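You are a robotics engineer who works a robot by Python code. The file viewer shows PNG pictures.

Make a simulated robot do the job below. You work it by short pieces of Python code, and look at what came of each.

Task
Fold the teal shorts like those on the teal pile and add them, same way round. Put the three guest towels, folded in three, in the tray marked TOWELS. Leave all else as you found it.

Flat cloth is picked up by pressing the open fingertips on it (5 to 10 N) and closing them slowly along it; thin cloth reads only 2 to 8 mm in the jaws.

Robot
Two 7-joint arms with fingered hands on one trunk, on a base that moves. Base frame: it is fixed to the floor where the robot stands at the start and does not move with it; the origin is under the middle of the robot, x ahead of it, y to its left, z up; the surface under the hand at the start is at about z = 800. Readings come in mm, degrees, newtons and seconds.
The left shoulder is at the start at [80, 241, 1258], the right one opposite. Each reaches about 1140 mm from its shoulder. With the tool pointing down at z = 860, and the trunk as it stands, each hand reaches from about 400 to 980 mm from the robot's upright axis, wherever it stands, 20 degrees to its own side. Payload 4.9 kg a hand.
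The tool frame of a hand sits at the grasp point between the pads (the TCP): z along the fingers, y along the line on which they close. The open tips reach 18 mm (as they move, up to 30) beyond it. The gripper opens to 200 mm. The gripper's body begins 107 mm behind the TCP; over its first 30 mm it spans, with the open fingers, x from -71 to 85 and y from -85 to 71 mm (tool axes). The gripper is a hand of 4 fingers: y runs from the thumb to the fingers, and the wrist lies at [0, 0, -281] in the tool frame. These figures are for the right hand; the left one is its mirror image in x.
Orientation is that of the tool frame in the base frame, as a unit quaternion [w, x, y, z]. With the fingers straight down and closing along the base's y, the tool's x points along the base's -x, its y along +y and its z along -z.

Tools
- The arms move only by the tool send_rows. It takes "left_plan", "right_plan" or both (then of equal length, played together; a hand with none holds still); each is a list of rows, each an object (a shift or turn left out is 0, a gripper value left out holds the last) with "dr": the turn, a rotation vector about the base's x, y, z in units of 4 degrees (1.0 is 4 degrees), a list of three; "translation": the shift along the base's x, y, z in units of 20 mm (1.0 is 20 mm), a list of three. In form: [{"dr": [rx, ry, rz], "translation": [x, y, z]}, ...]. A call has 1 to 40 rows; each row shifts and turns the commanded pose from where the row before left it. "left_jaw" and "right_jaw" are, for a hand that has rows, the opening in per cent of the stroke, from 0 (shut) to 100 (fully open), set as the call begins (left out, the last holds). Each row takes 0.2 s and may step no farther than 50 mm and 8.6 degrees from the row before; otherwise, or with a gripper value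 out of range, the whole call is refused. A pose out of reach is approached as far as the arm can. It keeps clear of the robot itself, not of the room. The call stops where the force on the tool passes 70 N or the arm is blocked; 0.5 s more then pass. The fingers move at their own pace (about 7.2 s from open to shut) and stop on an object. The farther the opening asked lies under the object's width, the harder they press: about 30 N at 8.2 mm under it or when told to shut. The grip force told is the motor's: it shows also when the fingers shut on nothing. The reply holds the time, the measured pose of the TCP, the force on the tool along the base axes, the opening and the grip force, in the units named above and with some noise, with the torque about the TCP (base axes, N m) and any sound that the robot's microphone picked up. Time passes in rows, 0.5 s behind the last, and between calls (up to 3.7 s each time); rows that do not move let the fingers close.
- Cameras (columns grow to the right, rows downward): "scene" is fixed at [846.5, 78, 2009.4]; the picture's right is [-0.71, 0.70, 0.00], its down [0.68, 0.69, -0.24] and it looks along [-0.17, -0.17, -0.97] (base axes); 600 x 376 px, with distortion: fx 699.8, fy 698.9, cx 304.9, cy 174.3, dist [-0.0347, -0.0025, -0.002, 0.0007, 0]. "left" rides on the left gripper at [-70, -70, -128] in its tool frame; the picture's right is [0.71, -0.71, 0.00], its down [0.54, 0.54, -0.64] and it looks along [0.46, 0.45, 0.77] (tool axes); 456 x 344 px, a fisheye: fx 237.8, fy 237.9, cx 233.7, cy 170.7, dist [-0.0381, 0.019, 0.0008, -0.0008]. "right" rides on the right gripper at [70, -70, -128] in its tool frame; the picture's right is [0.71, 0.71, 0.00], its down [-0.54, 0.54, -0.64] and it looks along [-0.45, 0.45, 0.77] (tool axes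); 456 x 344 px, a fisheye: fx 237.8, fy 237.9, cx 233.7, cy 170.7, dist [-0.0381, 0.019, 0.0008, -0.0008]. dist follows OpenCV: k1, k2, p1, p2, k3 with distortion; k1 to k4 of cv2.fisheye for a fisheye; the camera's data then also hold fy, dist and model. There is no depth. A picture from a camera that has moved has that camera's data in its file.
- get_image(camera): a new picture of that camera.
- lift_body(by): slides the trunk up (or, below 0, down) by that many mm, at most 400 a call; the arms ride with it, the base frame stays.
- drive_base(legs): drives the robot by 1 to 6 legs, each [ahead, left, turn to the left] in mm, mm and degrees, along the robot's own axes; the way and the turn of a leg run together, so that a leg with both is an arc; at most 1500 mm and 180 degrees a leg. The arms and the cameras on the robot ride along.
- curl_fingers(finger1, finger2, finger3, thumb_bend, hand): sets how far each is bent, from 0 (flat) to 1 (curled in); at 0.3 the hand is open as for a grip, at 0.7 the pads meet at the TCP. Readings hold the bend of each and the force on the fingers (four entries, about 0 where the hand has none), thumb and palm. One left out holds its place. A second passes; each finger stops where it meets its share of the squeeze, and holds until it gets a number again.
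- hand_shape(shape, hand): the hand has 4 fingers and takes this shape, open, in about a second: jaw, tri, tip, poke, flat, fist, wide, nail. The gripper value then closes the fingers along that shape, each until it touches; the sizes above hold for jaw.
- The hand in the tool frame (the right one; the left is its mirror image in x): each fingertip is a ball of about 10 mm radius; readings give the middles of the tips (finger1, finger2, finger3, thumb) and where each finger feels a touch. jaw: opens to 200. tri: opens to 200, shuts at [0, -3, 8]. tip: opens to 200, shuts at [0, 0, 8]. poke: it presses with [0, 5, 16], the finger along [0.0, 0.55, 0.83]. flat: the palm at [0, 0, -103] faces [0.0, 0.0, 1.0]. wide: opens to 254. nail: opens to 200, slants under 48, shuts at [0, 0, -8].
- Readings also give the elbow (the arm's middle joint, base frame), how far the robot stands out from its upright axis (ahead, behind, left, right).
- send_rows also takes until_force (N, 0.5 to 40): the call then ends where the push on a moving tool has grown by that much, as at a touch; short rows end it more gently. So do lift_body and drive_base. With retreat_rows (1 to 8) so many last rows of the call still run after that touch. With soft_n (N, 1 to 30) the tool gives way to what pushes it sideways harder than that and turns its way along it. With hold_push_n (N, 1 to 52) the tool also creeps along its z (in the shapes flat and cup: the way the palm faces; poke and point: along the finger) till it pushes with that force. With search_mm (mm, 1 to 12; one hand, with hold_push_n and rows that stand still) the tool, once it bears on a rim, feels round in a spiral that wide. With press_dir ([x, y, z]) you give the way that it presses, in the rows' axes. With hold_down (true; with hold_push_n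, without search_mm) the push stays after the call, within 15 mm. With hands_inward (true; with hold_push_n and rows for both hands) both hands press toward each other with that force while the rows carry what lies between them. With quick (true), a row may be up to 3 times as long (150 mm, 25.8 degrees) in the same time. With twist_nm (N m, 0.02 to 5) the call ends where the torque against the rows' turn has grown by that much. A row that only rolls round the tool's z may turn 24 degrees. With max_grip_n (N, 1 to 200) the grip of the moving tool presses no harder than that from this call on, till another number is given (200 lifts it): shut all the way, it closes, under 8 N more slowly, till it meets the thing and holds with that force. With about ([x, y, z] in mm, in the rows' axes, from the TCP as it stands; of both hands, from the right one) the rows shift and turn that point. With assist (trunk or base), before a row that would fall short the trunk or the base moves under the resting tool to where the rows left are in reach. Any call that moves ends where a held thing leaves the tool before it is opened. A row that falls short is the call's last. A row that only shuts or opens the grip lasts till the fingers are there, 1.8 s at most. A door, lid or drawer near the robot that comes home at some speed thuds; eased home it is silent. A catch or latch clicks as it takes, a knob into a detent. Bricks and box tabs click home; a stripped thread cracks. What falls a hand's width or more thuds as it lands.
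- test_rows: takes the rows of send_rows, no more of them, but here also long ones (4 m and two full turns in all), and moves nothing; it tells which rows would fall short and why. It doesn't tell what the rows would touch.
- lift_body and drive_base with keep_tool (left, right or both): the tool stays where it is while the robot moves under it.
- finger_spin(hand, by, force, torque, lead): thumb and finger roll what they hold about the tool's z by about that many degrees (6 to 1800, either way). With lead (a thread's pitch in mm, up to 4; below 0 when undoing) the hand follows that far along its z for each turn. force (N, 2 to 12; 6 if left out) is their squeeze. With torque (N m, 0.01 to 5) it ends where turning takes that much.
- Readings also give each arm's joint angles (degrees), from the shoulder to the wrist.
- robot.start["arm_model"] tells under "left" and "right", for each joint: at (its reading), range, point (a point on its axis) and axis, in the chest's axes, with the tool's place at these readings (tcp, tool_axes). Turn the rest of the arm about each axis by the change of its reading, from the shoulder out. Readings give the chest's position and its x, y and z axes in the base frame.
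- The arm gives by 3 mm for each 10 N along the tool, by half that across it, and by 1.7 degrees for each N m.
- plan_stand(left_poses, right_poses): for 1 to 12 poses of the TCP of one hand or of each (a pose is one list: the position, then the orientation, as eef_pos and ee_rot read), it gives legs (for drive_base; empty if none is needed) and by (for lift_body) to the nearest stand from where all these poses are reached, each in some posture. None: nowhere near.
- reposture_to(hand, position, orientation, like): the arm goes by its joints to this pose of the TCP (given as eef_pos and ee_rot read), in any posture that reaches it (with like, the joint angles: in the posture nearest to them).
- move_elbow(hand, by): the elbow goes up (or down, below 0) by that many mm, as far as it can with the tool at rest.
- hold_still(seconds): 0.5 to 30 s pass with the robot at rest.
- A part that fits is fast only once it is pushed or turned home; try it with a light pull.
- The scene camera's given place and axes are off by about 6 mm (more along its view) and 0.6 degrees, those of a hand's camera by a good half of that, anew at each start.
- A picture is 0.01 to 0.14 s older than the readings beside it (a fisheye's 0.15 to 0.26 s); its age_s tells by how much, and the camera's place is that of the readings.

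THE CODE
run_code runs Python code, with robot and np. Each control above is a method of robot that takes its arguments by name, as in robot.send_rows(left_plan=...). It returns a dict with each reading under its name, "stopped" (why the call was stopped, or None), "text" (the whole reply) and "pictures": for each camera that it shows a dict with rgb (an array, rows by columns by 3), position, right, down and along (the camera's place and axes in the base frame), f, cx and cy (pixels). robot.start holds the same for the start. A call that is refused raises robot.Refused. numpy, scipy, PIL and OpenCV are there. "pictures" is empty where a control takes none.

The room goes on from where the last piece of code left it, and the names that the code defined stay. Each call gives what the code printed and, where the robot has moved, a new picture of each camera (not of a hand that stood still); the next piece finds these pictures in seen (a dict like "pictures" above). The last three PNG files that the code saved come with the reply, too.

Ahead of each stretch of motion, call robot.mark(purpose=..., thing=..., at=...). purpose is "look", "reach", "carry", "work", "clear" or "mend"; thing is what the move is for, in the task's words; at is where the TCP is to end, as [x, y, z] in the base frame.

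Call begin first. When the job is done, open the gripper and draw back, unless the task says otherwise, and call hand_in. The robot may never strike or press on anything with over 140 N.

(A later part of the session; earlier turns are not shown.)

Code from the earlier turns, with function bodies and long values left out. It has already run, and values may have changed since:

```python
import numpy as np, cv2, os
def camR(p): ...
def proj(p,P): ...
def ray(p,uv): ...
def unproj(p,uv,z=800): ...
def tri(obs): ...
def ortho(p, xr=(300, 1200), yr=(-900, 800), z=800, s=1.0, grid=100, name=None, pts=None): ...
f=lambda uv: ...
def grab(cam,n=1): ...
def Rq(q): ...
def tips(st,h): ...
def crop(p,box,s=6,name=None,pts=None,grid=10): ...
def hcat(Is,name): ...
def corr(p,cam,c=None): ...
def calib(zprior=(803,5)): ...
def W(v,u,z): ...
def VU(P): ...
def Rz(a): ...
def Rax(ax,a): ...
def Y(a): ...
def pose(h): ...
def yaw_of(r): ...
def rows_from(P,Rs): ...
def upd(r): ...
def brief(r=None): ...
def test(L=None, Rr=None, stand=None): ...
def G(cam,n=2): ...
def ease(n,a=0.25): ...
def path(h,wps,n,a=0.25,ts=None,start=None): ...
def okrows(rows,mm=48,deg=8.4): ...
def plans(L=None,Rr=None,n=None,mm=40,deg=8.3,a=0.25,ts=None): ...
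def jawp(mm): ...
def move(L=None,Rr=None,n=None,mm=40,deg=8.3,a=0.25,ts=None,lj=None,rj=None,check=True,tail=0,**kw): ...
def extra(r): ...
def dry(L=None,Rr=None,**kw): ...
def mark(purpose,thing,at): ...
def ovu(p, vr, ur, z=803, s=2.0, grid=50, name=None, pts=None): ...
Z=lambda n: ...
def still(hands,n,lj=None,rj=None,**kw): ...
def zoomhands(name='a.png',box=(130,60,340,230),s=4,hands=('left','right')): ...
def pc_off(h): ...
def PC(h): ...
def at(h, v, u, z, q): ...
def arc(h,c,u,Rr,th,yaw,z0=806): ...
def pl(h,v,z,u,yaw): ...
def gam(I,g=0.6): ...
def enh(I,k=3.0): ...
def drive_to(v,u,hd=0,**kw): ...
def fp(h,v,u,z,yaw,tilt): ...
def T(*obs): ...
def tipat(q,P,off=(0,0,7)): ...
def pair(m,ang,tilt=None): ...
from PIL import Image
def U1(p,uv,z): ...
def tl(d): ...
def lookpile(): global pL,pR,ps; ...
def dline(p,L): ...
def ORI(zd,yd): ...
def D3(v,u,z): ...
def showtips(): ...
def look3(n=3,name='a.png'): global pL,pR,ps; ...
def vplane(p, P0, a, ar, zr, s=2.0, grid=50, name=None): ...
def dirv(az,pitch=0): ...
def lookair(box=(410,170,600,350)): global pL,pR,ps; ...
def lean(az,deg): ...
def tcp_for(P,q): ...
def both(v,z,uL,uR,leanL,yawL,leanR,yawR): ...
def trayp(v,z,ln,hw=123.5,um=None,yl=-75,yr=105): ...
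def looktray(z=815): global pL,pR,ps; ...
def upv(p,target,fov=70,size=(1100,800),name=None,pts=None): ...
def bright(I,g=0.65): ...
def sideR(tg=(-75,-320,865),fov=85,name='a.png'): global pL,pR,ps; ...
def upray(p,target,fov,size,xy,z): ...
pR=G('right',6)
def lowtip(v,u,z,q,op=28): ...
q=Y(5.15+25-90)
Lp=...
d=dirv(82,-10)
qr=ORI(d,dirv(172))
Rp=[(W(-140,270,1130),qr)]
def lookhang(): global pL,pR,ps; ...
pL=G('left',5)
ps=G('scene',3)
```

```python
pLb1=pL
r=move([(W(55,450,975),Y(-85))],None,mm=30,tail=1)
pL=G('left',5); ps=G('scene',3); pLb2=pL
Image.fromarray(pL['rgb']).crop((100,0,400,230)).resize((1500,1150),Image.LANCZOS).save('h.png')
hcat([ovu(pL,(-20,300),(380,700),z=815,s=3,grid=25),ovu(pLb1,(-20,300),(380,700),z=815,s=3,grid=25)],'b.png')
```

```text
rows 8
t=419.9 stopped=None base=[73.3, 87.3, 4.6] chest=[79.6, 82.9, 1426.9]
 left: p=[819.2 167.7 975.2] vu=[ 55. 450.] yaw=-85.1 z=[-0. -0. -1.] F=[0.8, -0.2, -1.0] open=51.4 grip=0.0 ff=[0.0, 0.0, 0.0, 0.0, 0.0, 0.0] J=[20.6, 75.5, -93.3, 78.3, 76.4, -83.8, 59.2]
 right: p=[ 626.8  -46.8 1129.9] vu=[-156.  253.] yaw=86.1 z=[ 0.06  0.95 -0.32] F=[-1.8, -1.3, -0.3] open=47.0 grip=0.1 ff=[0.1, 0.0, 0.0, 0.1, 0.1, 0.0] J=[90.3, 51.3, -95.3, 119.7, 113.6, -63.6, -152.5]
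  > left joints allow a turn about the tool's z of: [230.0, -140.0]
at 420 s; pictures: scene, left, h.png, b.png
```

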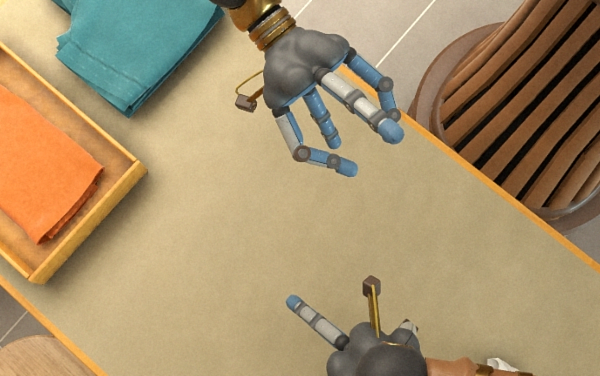

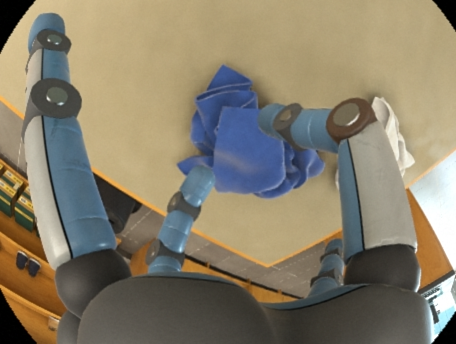

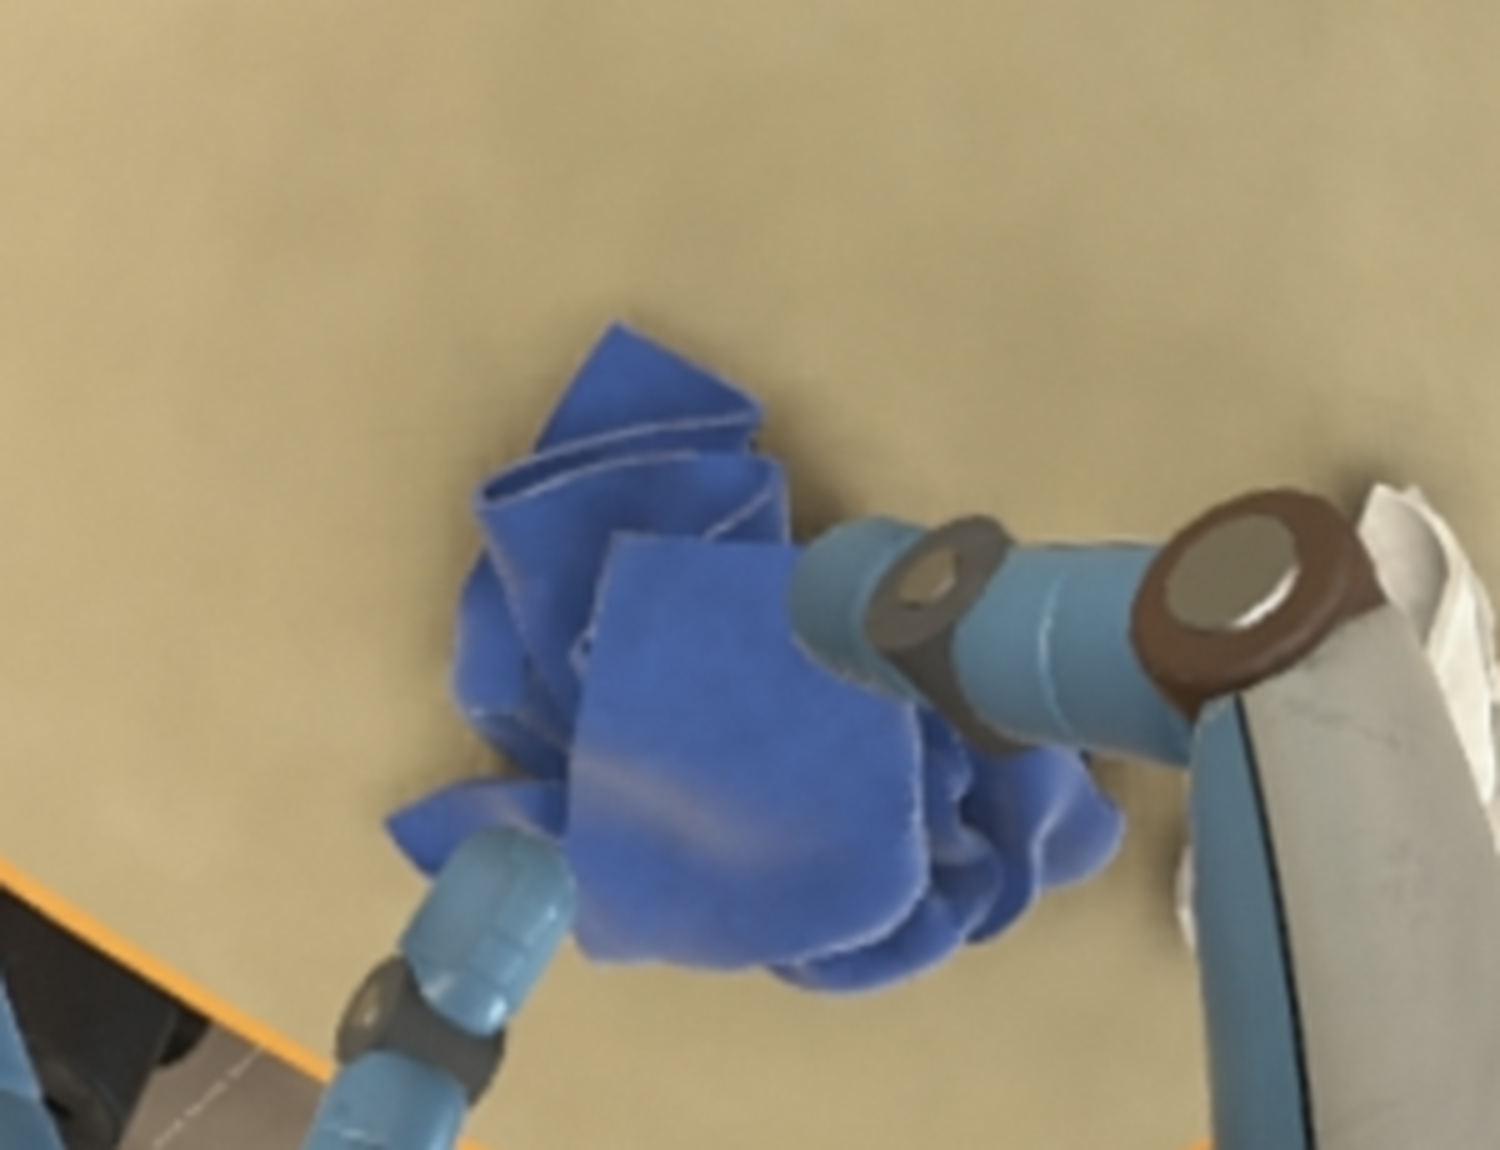

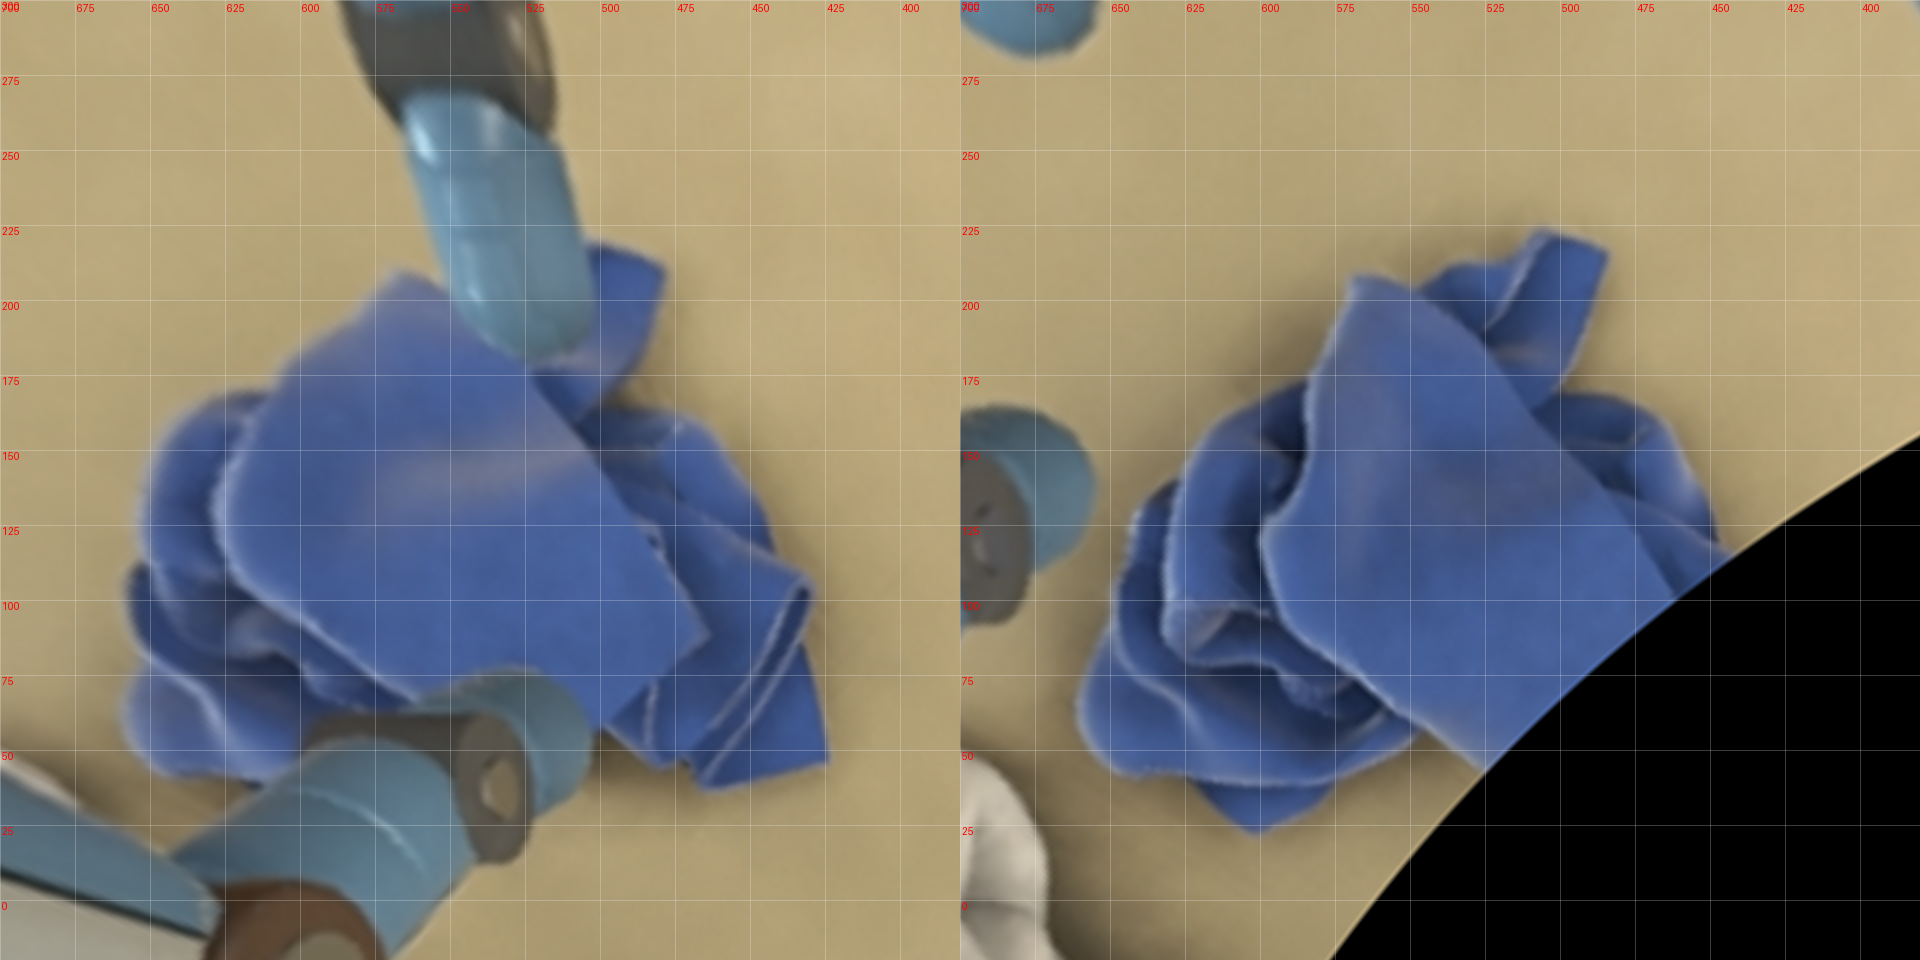

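```python
qs=lean(87,42)*Y(2)
qlw=lean(-88,60)*Y(-85)
Lp=[(W(0,600,1060),lean(-88,25)*Y(-85)),(W(-70,700,1120),lean(-88,48)*Y(-85)),(W(-110,720,1130),qlw)]
Rp=[(W(-120,260,1100),lean(84,65)*Y(60)),(W(0,330,990),lean(86,50)*Y(20)),tcp_for(W(73,405,885),qs)]
mark('mend','blue guest towel',W(76,465,855))
r=move(Lp,Rp,mm=30,deg=8.3,rj=46,tail=1)
pR=G('right',4); ps=G('scene',2); pRb3=pR
showtips()
hcat([crop(pR,(140,20,340,220),4,grid=10),bright(upv(pR,W(80,470,835),65,(1000,800)),0.8)],'a.png')
crop(pLb2,(190,55,270,135),10,'b.png',grid=10)
```

```text
rows 20
t=425.0 stopped=None base=[73.3, 87.3, 4.6] chest=[79.3, 86.5, 1427.1]
 left: p=[ 630.5  422.6 1130.3] vu=[-110.  720.] yaw=-83.7 z=[ 0.11 -0.86 -0.49] F=[0.2, 2.0, -1.1] open=51.4 grip=0.1 ff=[0.0, 0.0, 0.0, 0.1, 0.1, 0.0] J=[82.4, 53.8, -79.2, 105.3, 113.0, -84.9, 21.4]
 right: p=[841.2 119.9 891.2] vu=[ 72. 400.] yaw=2.3 z=[-0.02  0.67 -0.74] F=[-2.6, -1.7, -0.6] open=45.1 grip=0.1 ff=[0.0, 0.0, 0.1, 0.0, 0.1, 0.0] J=[35.1, 66.2, -101.0, 70.7, 110.6, -48.4, -67.8]
  > left joints allow a turn about the tool's z of: [200.0, -180.0]
  > right joints allow a turn about the tool's z of: [260.0, -100.0]
left [([-113.0, 659.0], 1263), ([-76.0, 714.0], 1127), ([-108.0, 804.0], 1009), ([-145.0, 712.0], 1125)]
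right [([-72.0, 400.0], 899), ([74.0, 430.0], 907), ([219.0, 383.0], 901), ([71.0, 382.0], 864)]
at 425 s; pictures: scene, right, left, a.png, b.png
```

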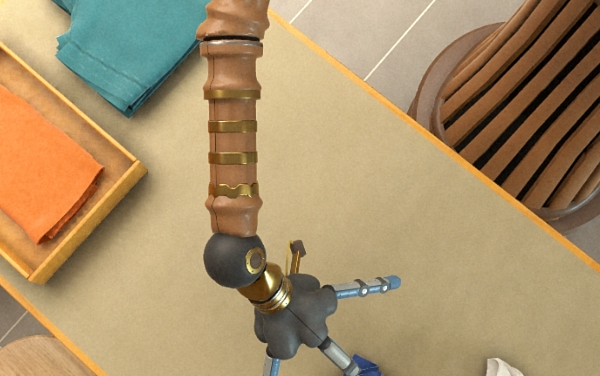

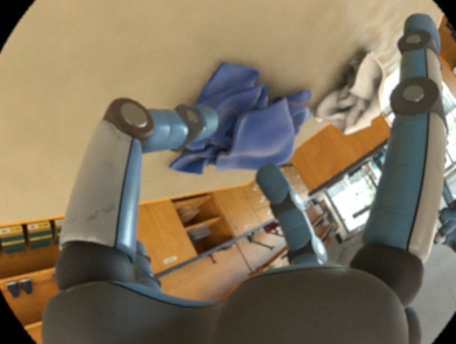

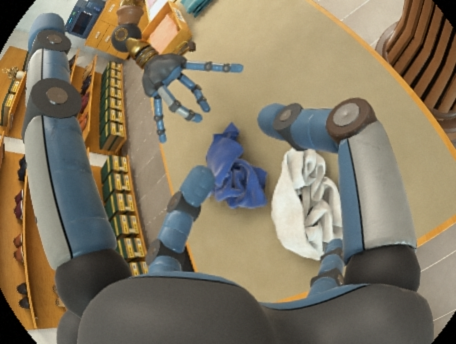

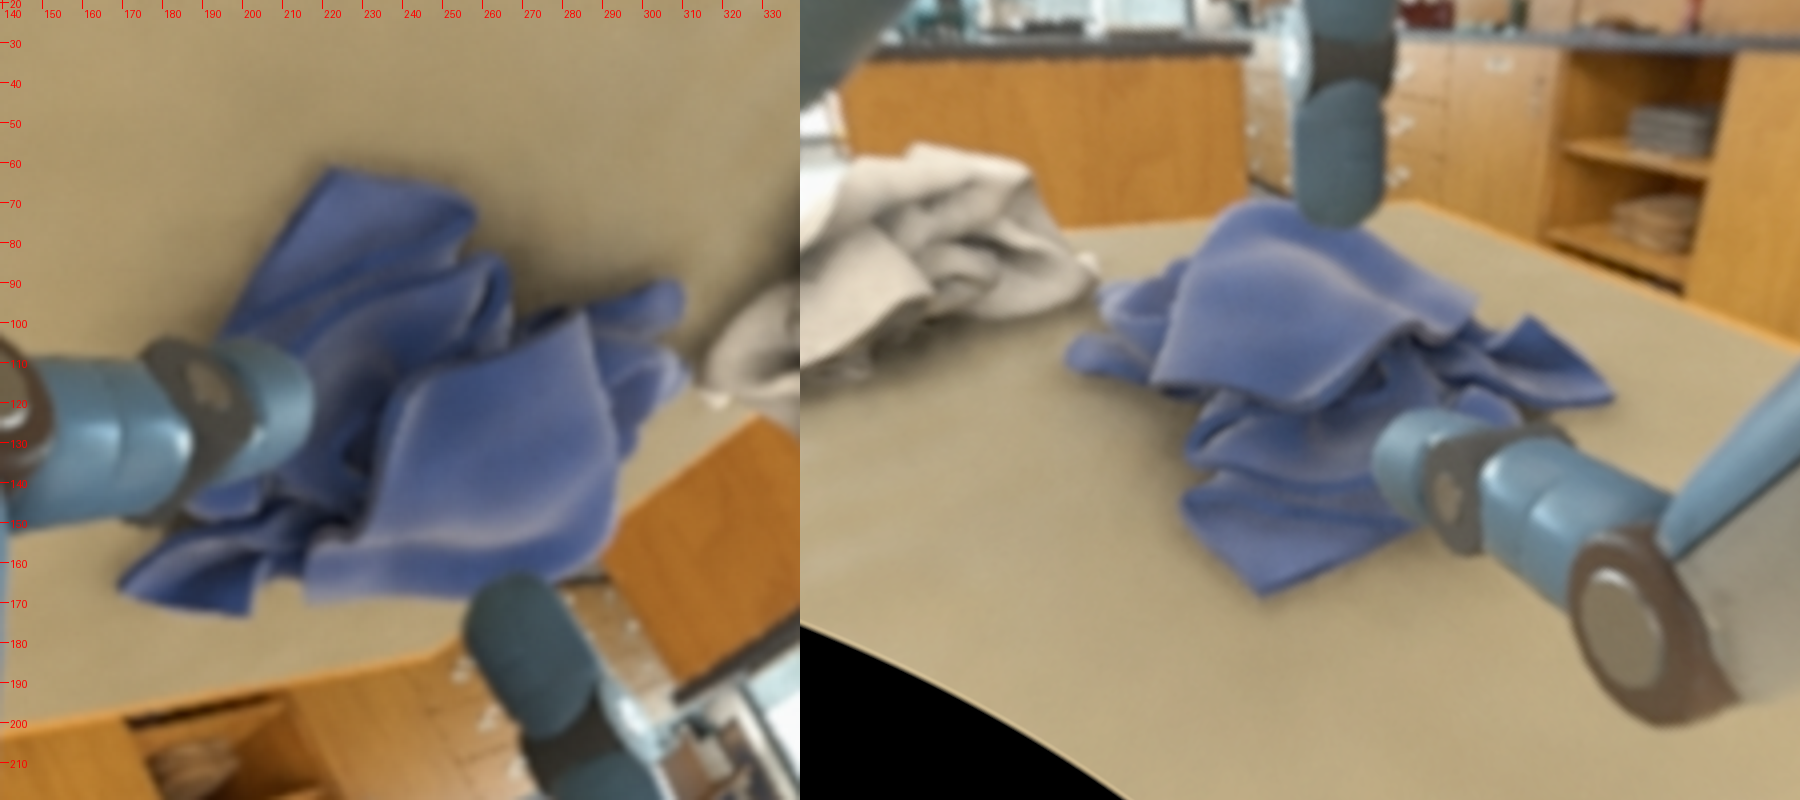

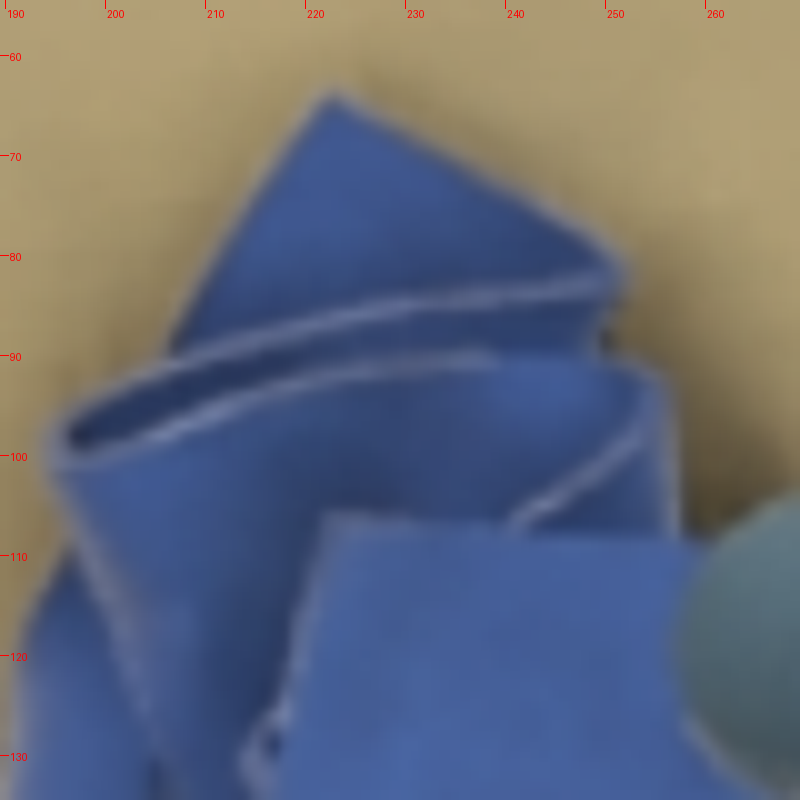

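```python
import inspect
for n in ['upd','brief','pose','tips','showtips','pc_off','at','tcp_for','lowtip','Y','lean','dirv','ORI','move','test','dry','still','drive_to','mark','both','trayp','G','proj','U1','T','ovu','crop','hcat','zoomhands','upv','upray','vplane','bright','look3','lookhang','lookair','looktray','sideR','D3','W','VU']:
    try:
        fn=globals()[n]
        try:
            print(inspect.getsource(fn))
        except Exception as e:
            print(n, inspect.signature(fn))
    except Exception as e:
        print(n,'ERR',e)
```

```text
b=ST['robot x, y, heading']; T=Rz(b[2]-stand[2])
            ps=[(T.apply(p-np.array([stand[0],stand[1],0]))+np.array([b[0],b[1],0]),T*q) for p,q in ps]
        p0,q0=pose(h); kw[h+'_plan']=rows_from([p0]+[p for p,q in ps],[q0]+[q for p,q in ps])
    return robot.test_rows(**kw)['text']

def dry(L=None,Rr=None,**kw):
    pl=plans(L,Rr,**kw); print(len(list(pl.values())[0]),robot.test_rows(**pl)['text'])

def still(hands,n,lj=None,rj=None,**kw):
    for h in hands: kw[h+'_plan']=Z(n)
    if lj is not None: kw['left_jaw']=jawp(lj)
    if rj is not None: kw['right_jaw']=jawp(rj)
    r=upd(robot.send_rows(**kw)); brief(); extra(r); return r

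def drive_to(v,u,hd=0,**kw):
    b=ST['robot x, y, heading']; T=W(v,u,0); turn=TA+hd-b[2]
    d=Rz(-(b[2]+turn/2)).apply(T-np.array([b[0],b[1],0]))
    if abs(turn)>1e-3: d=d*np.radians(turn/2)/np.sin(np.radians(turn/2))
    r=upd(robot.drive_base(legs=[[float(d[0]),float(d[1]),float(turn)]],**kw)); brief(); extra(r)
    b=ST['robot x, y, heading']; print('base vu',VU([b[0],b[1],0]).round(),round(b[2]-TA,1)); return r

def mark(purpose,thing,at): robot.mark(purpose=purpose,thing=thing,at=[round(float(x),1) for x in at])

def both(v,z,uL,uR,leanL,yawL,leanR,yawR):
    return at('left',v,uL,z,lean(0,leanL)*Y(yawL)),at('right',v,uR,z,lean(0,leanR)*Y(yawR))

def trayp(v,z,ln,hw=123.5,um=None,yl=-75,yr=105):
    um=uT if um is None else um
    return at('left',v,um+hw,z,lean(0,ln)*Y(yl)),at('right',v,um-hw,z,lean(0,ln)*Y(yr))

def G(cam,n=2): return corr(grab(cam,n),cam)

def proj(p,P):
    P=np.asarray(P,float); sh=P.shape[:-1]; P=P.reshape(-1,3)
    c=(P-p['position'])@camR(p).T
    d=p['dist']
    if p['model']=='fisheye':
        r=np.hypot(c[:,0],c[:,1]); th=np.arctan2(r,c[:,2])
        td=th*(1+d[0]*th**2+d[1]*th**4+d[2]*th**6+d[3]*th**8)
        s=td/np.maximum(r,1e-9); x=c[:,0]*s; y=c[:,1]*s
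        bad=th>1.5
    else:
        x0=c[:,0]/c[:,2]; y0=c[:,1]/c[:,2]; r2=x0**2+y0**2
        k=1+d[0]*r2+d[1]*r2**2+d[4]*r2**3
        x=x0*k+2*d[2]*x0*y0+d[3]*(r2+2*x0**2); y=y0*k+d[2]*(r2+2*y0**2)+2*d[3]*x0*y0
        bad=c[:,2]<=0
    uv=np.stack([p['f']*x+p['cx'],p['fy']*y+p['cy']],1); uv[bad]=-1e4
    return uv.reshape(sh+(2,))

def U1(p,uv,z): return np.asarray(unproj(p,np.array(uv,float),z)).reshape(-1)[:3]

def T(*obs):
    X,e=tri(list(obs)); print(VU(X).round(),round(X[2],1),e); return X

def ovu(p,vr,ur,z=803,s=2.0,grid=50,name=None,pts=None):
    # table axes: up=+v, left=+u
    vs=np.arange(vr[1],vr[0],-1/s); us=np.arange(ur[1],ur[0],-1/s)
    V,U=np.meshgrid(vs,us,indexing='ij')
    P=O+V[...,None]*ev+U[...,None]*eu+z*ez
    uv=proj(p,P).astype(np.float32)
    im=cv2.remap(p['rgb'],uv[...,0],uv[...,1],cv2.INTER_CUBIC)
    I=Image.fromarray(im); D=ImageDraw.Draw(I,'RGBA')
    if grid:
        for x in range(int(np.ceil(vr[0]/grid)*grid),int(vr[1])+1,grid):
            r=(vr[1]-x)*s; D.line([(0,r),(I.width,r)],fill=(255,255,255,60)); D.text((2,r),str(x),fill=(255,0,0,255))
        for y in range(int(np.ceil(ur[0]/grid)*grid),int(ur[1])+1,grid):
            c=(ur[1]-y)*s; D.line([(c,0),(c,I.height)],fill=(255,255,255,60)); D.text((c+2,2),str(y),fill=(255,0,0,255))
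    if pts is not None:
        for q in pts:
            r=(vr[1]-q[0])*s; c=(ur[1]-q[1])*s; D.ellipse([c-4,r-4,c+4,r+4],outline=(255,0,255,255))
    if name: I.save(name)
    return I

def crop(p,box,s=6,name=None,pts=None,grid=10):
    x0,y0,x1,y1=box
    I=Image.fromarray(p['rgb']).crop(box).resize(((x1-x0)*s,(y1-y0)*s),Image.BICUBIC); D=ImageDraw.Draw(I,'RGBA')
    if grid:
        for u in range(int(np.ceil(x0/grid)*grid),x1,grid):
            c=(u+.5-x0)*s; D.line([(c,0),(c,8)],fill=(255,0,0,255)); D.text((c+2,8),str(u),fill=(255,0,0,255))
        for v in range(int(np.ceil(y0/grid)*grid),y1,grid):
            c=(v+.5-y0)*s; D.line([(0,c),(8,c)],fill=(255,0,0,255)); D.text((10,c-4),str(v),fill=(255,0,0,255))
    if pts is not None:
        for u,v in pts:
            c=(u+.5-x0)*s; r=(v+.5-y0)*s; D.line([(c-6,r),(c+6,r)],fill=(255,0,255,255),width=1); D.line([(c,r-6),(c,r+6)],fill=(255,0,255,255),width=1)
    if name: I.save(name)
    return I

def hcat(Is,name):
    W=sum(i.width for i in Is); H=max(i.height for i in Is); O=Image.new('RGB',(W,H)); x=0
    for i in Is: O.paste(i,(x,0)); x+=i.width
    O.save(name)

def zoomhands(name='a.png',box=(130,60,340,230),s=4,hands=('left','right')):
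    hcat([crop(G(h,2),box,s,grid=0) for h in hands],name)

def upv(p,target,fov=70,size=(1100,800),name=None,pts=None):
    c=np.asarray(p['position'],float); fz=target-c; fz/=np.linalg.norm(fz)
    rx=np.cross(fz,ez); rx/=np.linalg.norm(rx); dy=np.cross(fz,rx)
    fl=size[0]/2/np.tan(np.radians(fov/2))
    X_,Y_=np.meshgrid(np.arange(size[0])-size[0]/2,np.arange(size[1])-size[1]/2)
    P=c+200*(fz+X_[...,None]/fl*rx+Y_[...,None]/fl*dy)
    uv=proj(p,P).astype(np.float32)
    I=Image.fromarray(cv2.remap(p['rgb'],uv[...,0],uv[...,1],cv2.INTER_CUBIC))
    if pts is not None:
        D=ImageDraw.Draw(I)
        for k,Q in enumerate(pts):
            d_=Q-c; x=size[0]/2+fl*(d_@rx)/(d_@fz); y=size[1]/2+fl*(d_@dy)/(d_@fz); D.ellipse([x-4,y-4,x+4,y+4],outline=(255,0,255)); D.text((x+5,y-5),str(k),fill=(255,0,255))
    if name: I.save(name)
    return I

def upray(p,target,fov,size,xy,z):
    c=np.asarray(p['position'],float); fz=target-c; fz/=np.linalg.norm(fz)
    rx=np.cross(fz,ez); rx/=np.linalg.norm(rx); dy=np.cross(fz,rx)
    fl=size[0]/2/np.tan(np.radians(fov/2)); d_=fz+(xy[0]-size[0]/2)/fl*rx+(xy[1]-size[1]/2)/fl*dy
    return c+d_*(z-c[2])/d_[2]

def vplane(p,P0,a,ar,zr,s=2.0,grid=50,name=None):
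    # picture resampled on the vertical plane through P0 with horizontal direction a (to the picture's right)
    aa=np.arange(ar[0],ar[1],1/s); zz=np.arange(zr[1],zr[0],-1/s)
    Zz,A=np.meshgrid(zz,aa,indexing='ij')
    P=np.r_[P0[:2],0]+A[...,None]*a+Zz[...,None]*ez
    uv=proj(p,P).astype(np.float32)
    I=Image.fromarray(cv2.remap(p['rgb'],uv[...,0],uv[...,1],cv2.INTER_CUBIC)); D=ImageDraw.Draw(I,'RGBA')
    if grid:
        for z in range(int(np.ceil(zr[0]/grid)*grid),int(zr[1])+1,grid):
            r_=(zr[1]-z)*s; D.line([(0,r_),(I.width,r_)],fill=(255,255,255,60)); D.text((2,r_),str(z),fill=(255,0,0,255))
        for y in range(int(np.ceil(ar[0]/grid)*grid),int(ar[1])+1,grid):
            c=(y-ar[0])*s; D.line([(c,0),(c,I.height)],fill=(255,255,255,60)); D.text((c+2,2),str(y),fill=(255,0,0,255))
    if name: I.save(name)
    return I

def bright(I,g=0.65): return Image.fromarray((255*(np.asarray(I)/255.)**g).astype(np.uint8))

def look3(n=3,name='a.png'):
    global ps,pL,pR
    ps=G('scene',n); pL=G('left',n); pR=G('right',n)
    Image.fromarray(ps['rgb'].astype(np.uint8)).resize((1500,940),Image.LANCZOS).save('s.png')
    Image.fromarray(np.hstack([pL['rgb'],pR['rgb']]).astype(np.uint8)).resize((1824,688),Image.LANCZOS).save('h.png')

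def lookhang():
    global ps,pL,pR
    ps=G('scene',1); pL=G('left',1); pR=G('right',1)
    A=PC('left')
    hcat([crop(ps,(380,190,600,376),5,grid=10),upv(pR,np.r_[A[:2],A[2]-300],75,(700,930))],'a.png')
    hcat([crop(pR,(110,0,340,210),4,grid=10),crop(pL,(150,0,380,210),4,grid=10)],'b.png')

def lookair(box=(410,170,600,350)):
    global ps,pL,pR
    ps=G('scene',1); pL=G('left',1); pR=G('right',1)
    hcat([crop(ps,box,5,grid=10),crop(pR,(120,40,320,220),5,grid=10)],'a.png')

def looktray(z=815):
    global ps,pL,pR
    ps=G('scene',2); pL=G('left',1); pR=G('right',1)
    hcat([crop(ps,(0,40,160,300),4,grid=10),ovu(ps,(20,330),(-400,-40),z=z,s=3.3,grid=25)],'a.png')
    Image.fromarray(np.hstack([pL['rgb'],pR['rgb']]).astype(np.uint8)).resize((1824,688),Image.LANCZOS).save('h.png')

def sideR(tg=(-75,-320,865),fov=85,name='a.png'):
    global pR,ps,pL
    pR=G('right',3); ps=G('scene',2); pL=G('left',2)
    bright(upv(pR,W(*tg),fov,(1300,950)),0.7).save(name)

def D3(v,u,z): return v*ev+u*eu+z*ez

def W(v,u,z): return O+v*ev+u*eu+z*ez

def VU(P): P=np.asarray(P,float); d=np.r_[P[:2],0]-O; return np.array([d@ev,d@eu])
at 425 s; pictures: none, as the robot has not moved
```

```python
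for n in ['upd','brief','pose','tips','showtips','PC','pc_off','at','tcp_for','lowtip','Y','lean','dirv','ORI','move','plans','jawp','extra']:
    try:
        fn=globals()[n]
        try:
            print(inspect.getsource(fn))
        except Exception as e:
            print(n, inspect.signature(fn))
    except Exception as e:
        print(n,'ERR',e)
look3(3)
ovu(ps,(-150,340),(300,870),z=820,s=2.2,name='a.png')
brief(); showtips('right')
```

```text
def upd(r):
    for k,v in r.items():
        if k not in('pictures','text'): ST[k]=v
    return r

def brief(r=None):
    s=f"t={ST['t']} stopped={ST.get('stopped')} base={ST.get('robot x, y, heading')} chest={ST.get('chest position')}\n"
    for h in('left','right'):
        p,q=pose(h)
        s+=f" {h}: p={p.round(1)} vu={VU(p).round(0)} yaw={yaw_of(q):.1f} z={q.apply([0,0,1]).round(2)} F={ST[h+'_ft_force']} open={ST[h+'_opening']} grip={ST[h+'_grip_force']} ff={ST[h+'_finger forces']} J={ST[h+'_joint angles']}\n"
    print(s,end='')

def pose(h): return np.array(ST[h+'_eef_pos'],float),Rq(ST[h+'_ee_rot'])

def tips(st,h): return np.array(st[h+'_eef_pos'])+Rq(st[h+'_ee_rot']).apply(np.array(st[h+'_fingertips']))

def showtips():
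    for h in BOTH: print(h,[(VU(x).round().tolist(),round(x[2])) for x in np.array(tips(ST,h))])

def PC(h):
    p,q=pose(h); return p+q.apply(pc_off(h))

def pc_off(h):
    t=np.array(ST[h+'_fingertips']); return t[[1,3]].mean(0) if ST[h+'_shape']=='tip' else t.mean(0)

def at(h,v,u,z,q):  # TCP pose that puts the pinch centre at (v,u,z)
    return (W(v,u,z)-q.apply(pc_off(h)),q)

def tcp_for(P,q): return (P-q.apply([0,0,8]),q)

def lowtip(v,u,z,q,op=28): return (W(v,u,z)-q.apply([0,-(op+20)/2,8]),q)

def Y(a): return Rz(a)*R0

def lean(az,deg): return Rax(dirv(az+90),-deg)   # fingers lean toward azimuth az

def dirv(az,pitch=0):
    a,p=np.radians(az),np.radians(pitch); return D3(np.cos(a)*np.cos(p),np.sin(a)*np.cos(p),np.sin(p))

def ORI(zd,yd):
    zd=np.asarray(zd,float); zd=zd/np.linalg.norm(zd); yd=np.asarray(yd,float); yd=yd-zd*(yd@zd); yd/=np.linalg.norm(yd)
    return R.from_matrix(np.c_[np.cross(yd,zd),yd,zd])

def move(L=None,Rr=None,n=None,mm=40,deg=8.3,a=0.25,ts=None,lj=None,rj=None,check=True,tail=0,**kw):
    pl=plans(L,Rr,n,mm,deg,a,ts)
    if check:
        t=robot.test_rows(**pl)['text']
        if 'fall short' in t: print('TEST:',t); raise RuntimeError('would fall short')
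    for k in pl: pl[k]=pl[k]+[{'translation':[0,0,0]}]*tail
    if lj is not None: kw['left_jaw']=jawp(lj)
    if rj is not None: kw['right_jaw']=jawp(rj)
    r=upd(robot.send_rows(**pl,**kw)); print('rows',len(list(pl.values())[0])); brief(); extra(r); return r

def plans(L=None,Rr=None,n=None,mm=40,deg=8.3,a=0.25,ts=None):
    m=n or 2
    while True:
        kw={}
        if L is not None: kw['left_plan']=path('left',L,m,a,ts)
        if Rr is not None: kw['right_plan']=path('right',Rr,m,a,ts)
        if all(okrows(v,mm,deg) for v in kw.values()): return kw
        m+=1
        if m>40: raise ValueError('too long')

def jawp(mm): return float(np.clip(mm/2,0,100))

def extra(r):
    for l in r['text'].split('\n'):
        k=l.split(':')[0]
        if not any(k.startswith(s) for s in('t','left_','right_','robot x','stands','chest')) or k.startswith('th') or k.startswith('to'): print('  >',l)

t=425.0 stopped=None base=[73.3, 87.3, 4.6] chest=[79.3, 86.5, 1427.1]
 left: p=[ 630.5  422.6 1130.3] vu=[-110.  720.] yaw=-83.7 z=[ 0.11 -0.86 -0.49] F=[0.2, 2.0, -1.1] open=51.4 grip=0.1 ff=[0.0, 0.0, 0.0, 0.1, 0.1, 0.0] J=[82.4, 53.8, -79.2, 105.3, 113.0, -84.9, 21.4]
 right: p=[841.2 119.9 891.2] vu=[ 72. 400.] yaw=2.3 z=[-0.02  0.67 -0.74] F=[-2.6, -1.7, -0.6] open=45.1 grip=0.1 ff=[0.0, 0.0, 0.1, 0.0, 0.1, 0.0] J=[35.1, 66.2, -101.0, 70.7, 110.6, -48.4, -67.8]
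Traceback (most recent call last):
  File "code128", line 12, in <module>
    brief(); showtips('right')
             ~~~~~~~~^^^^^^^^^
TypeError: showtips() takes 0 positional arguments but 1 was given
at 425 s; pictures: s.png, h.png, a.png
```

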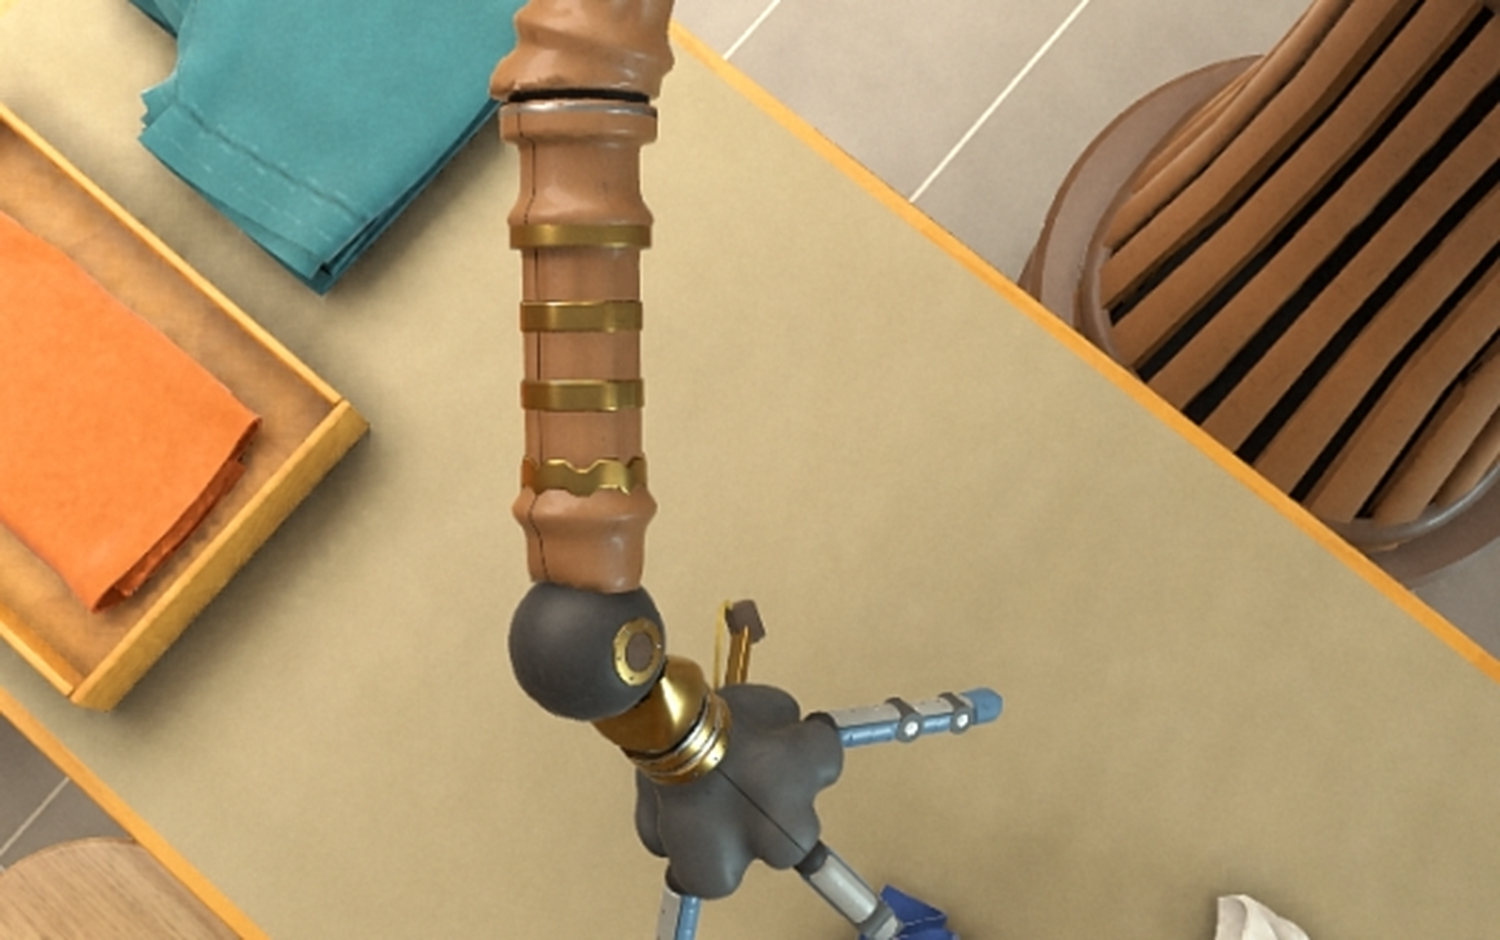

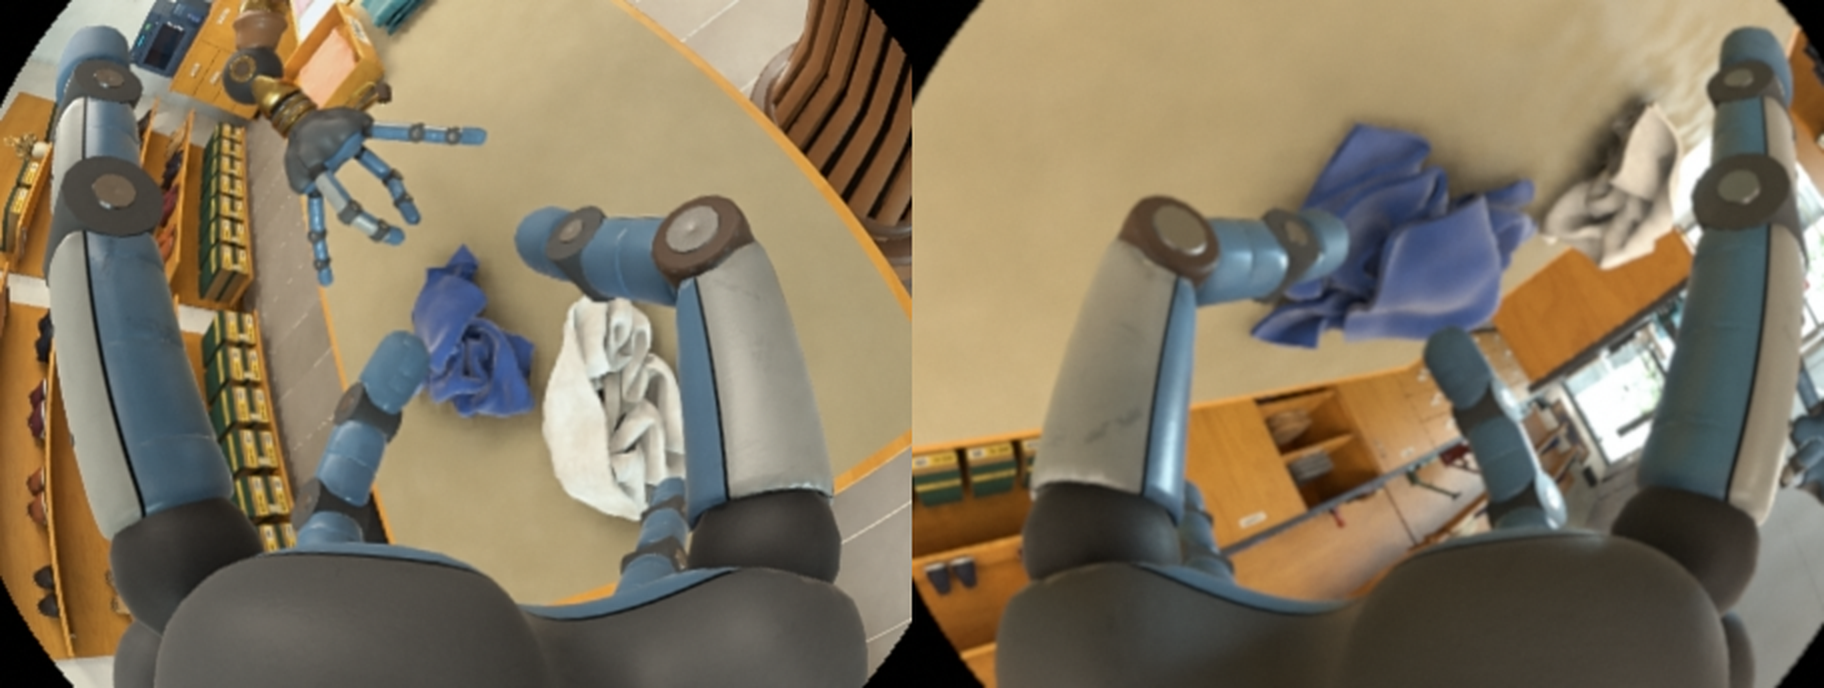

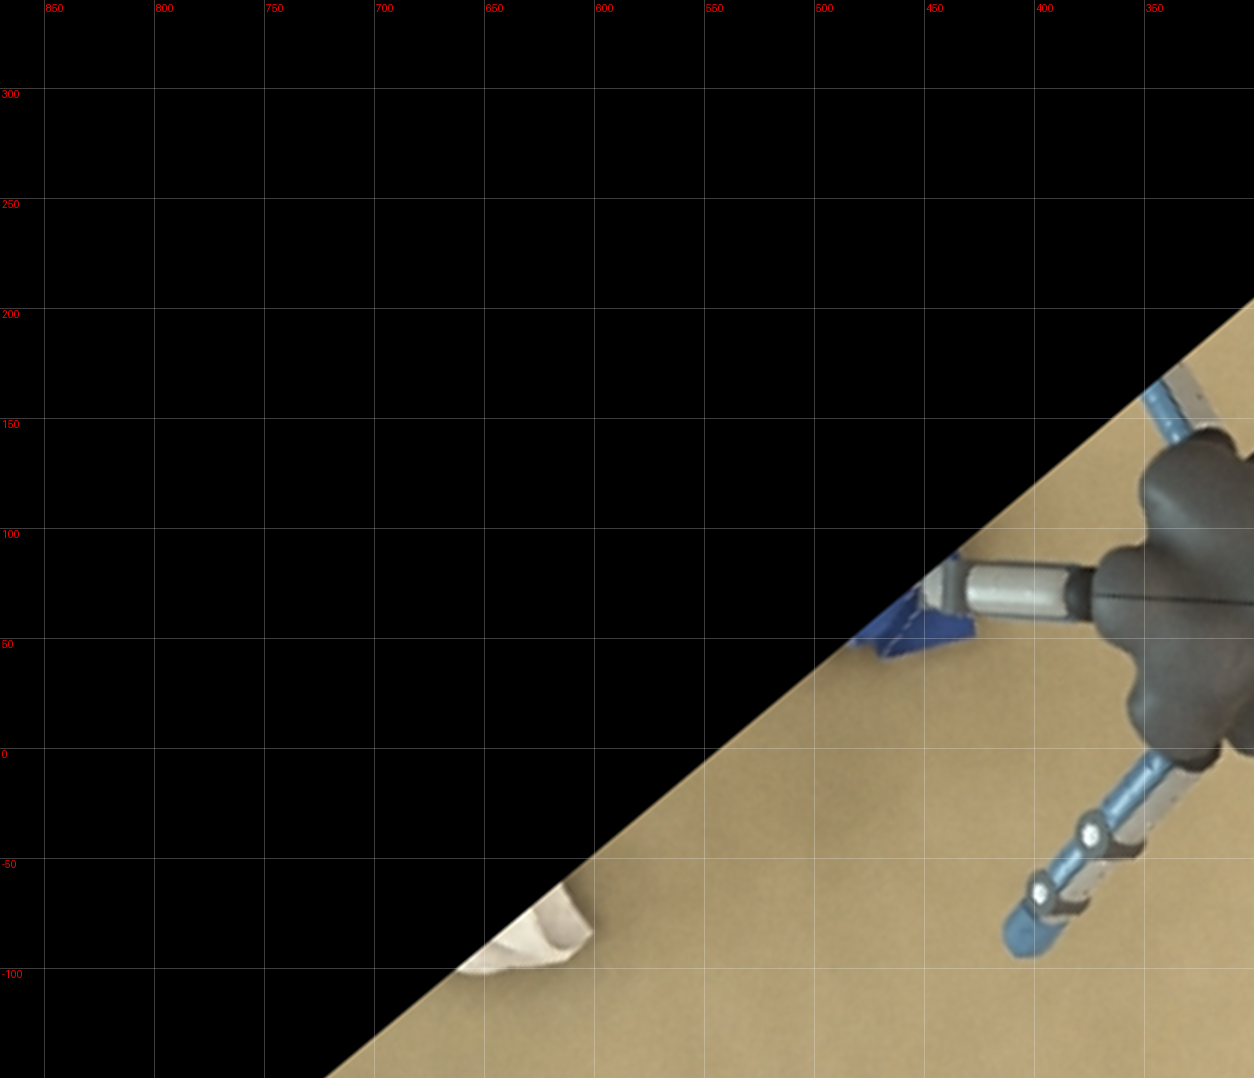

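```python
pR=G('right',5); pL=G('left',5); ps=G('scene',4)
showtips()
bright(crop(pR,(160,50,320,180),9,grid=10),0.75).save('a.png')
hcat([bright(crop(pL,(195,110,280,215),9,grid=10),0.75),bright(crop(pLb2,(180,70,290,175),9,grid=10),0.75)],'b.png')
bright(crop(ps,(330,340,400,376),16,grid=5),0.7).save('c.png')
for p in (pR,pL,pLb1,pLb2): print(VU(p['position']).round(),p['position'][2])
```

```text
left [([-113.0, 659.0], 1263), ([-76.0, 714.0], 1127), ([-108.0, 804.0], 1009), ([-145.0, 712.0], 1125)]
right [([-72.0, 400.0], 899), ([74.0, 430.0], 907), ([219.0, 383.0], 901), ([71.0, 382.0], 864)]
[ -2. 266.] 938.85458777149
[-185.  796.] 1250.7349196314603
[ 60. 519.] 1136.0895622292203
[-14. 382.] 1102.3772662236697
at 425 s; pictures: a.png, b.png, c.png
```

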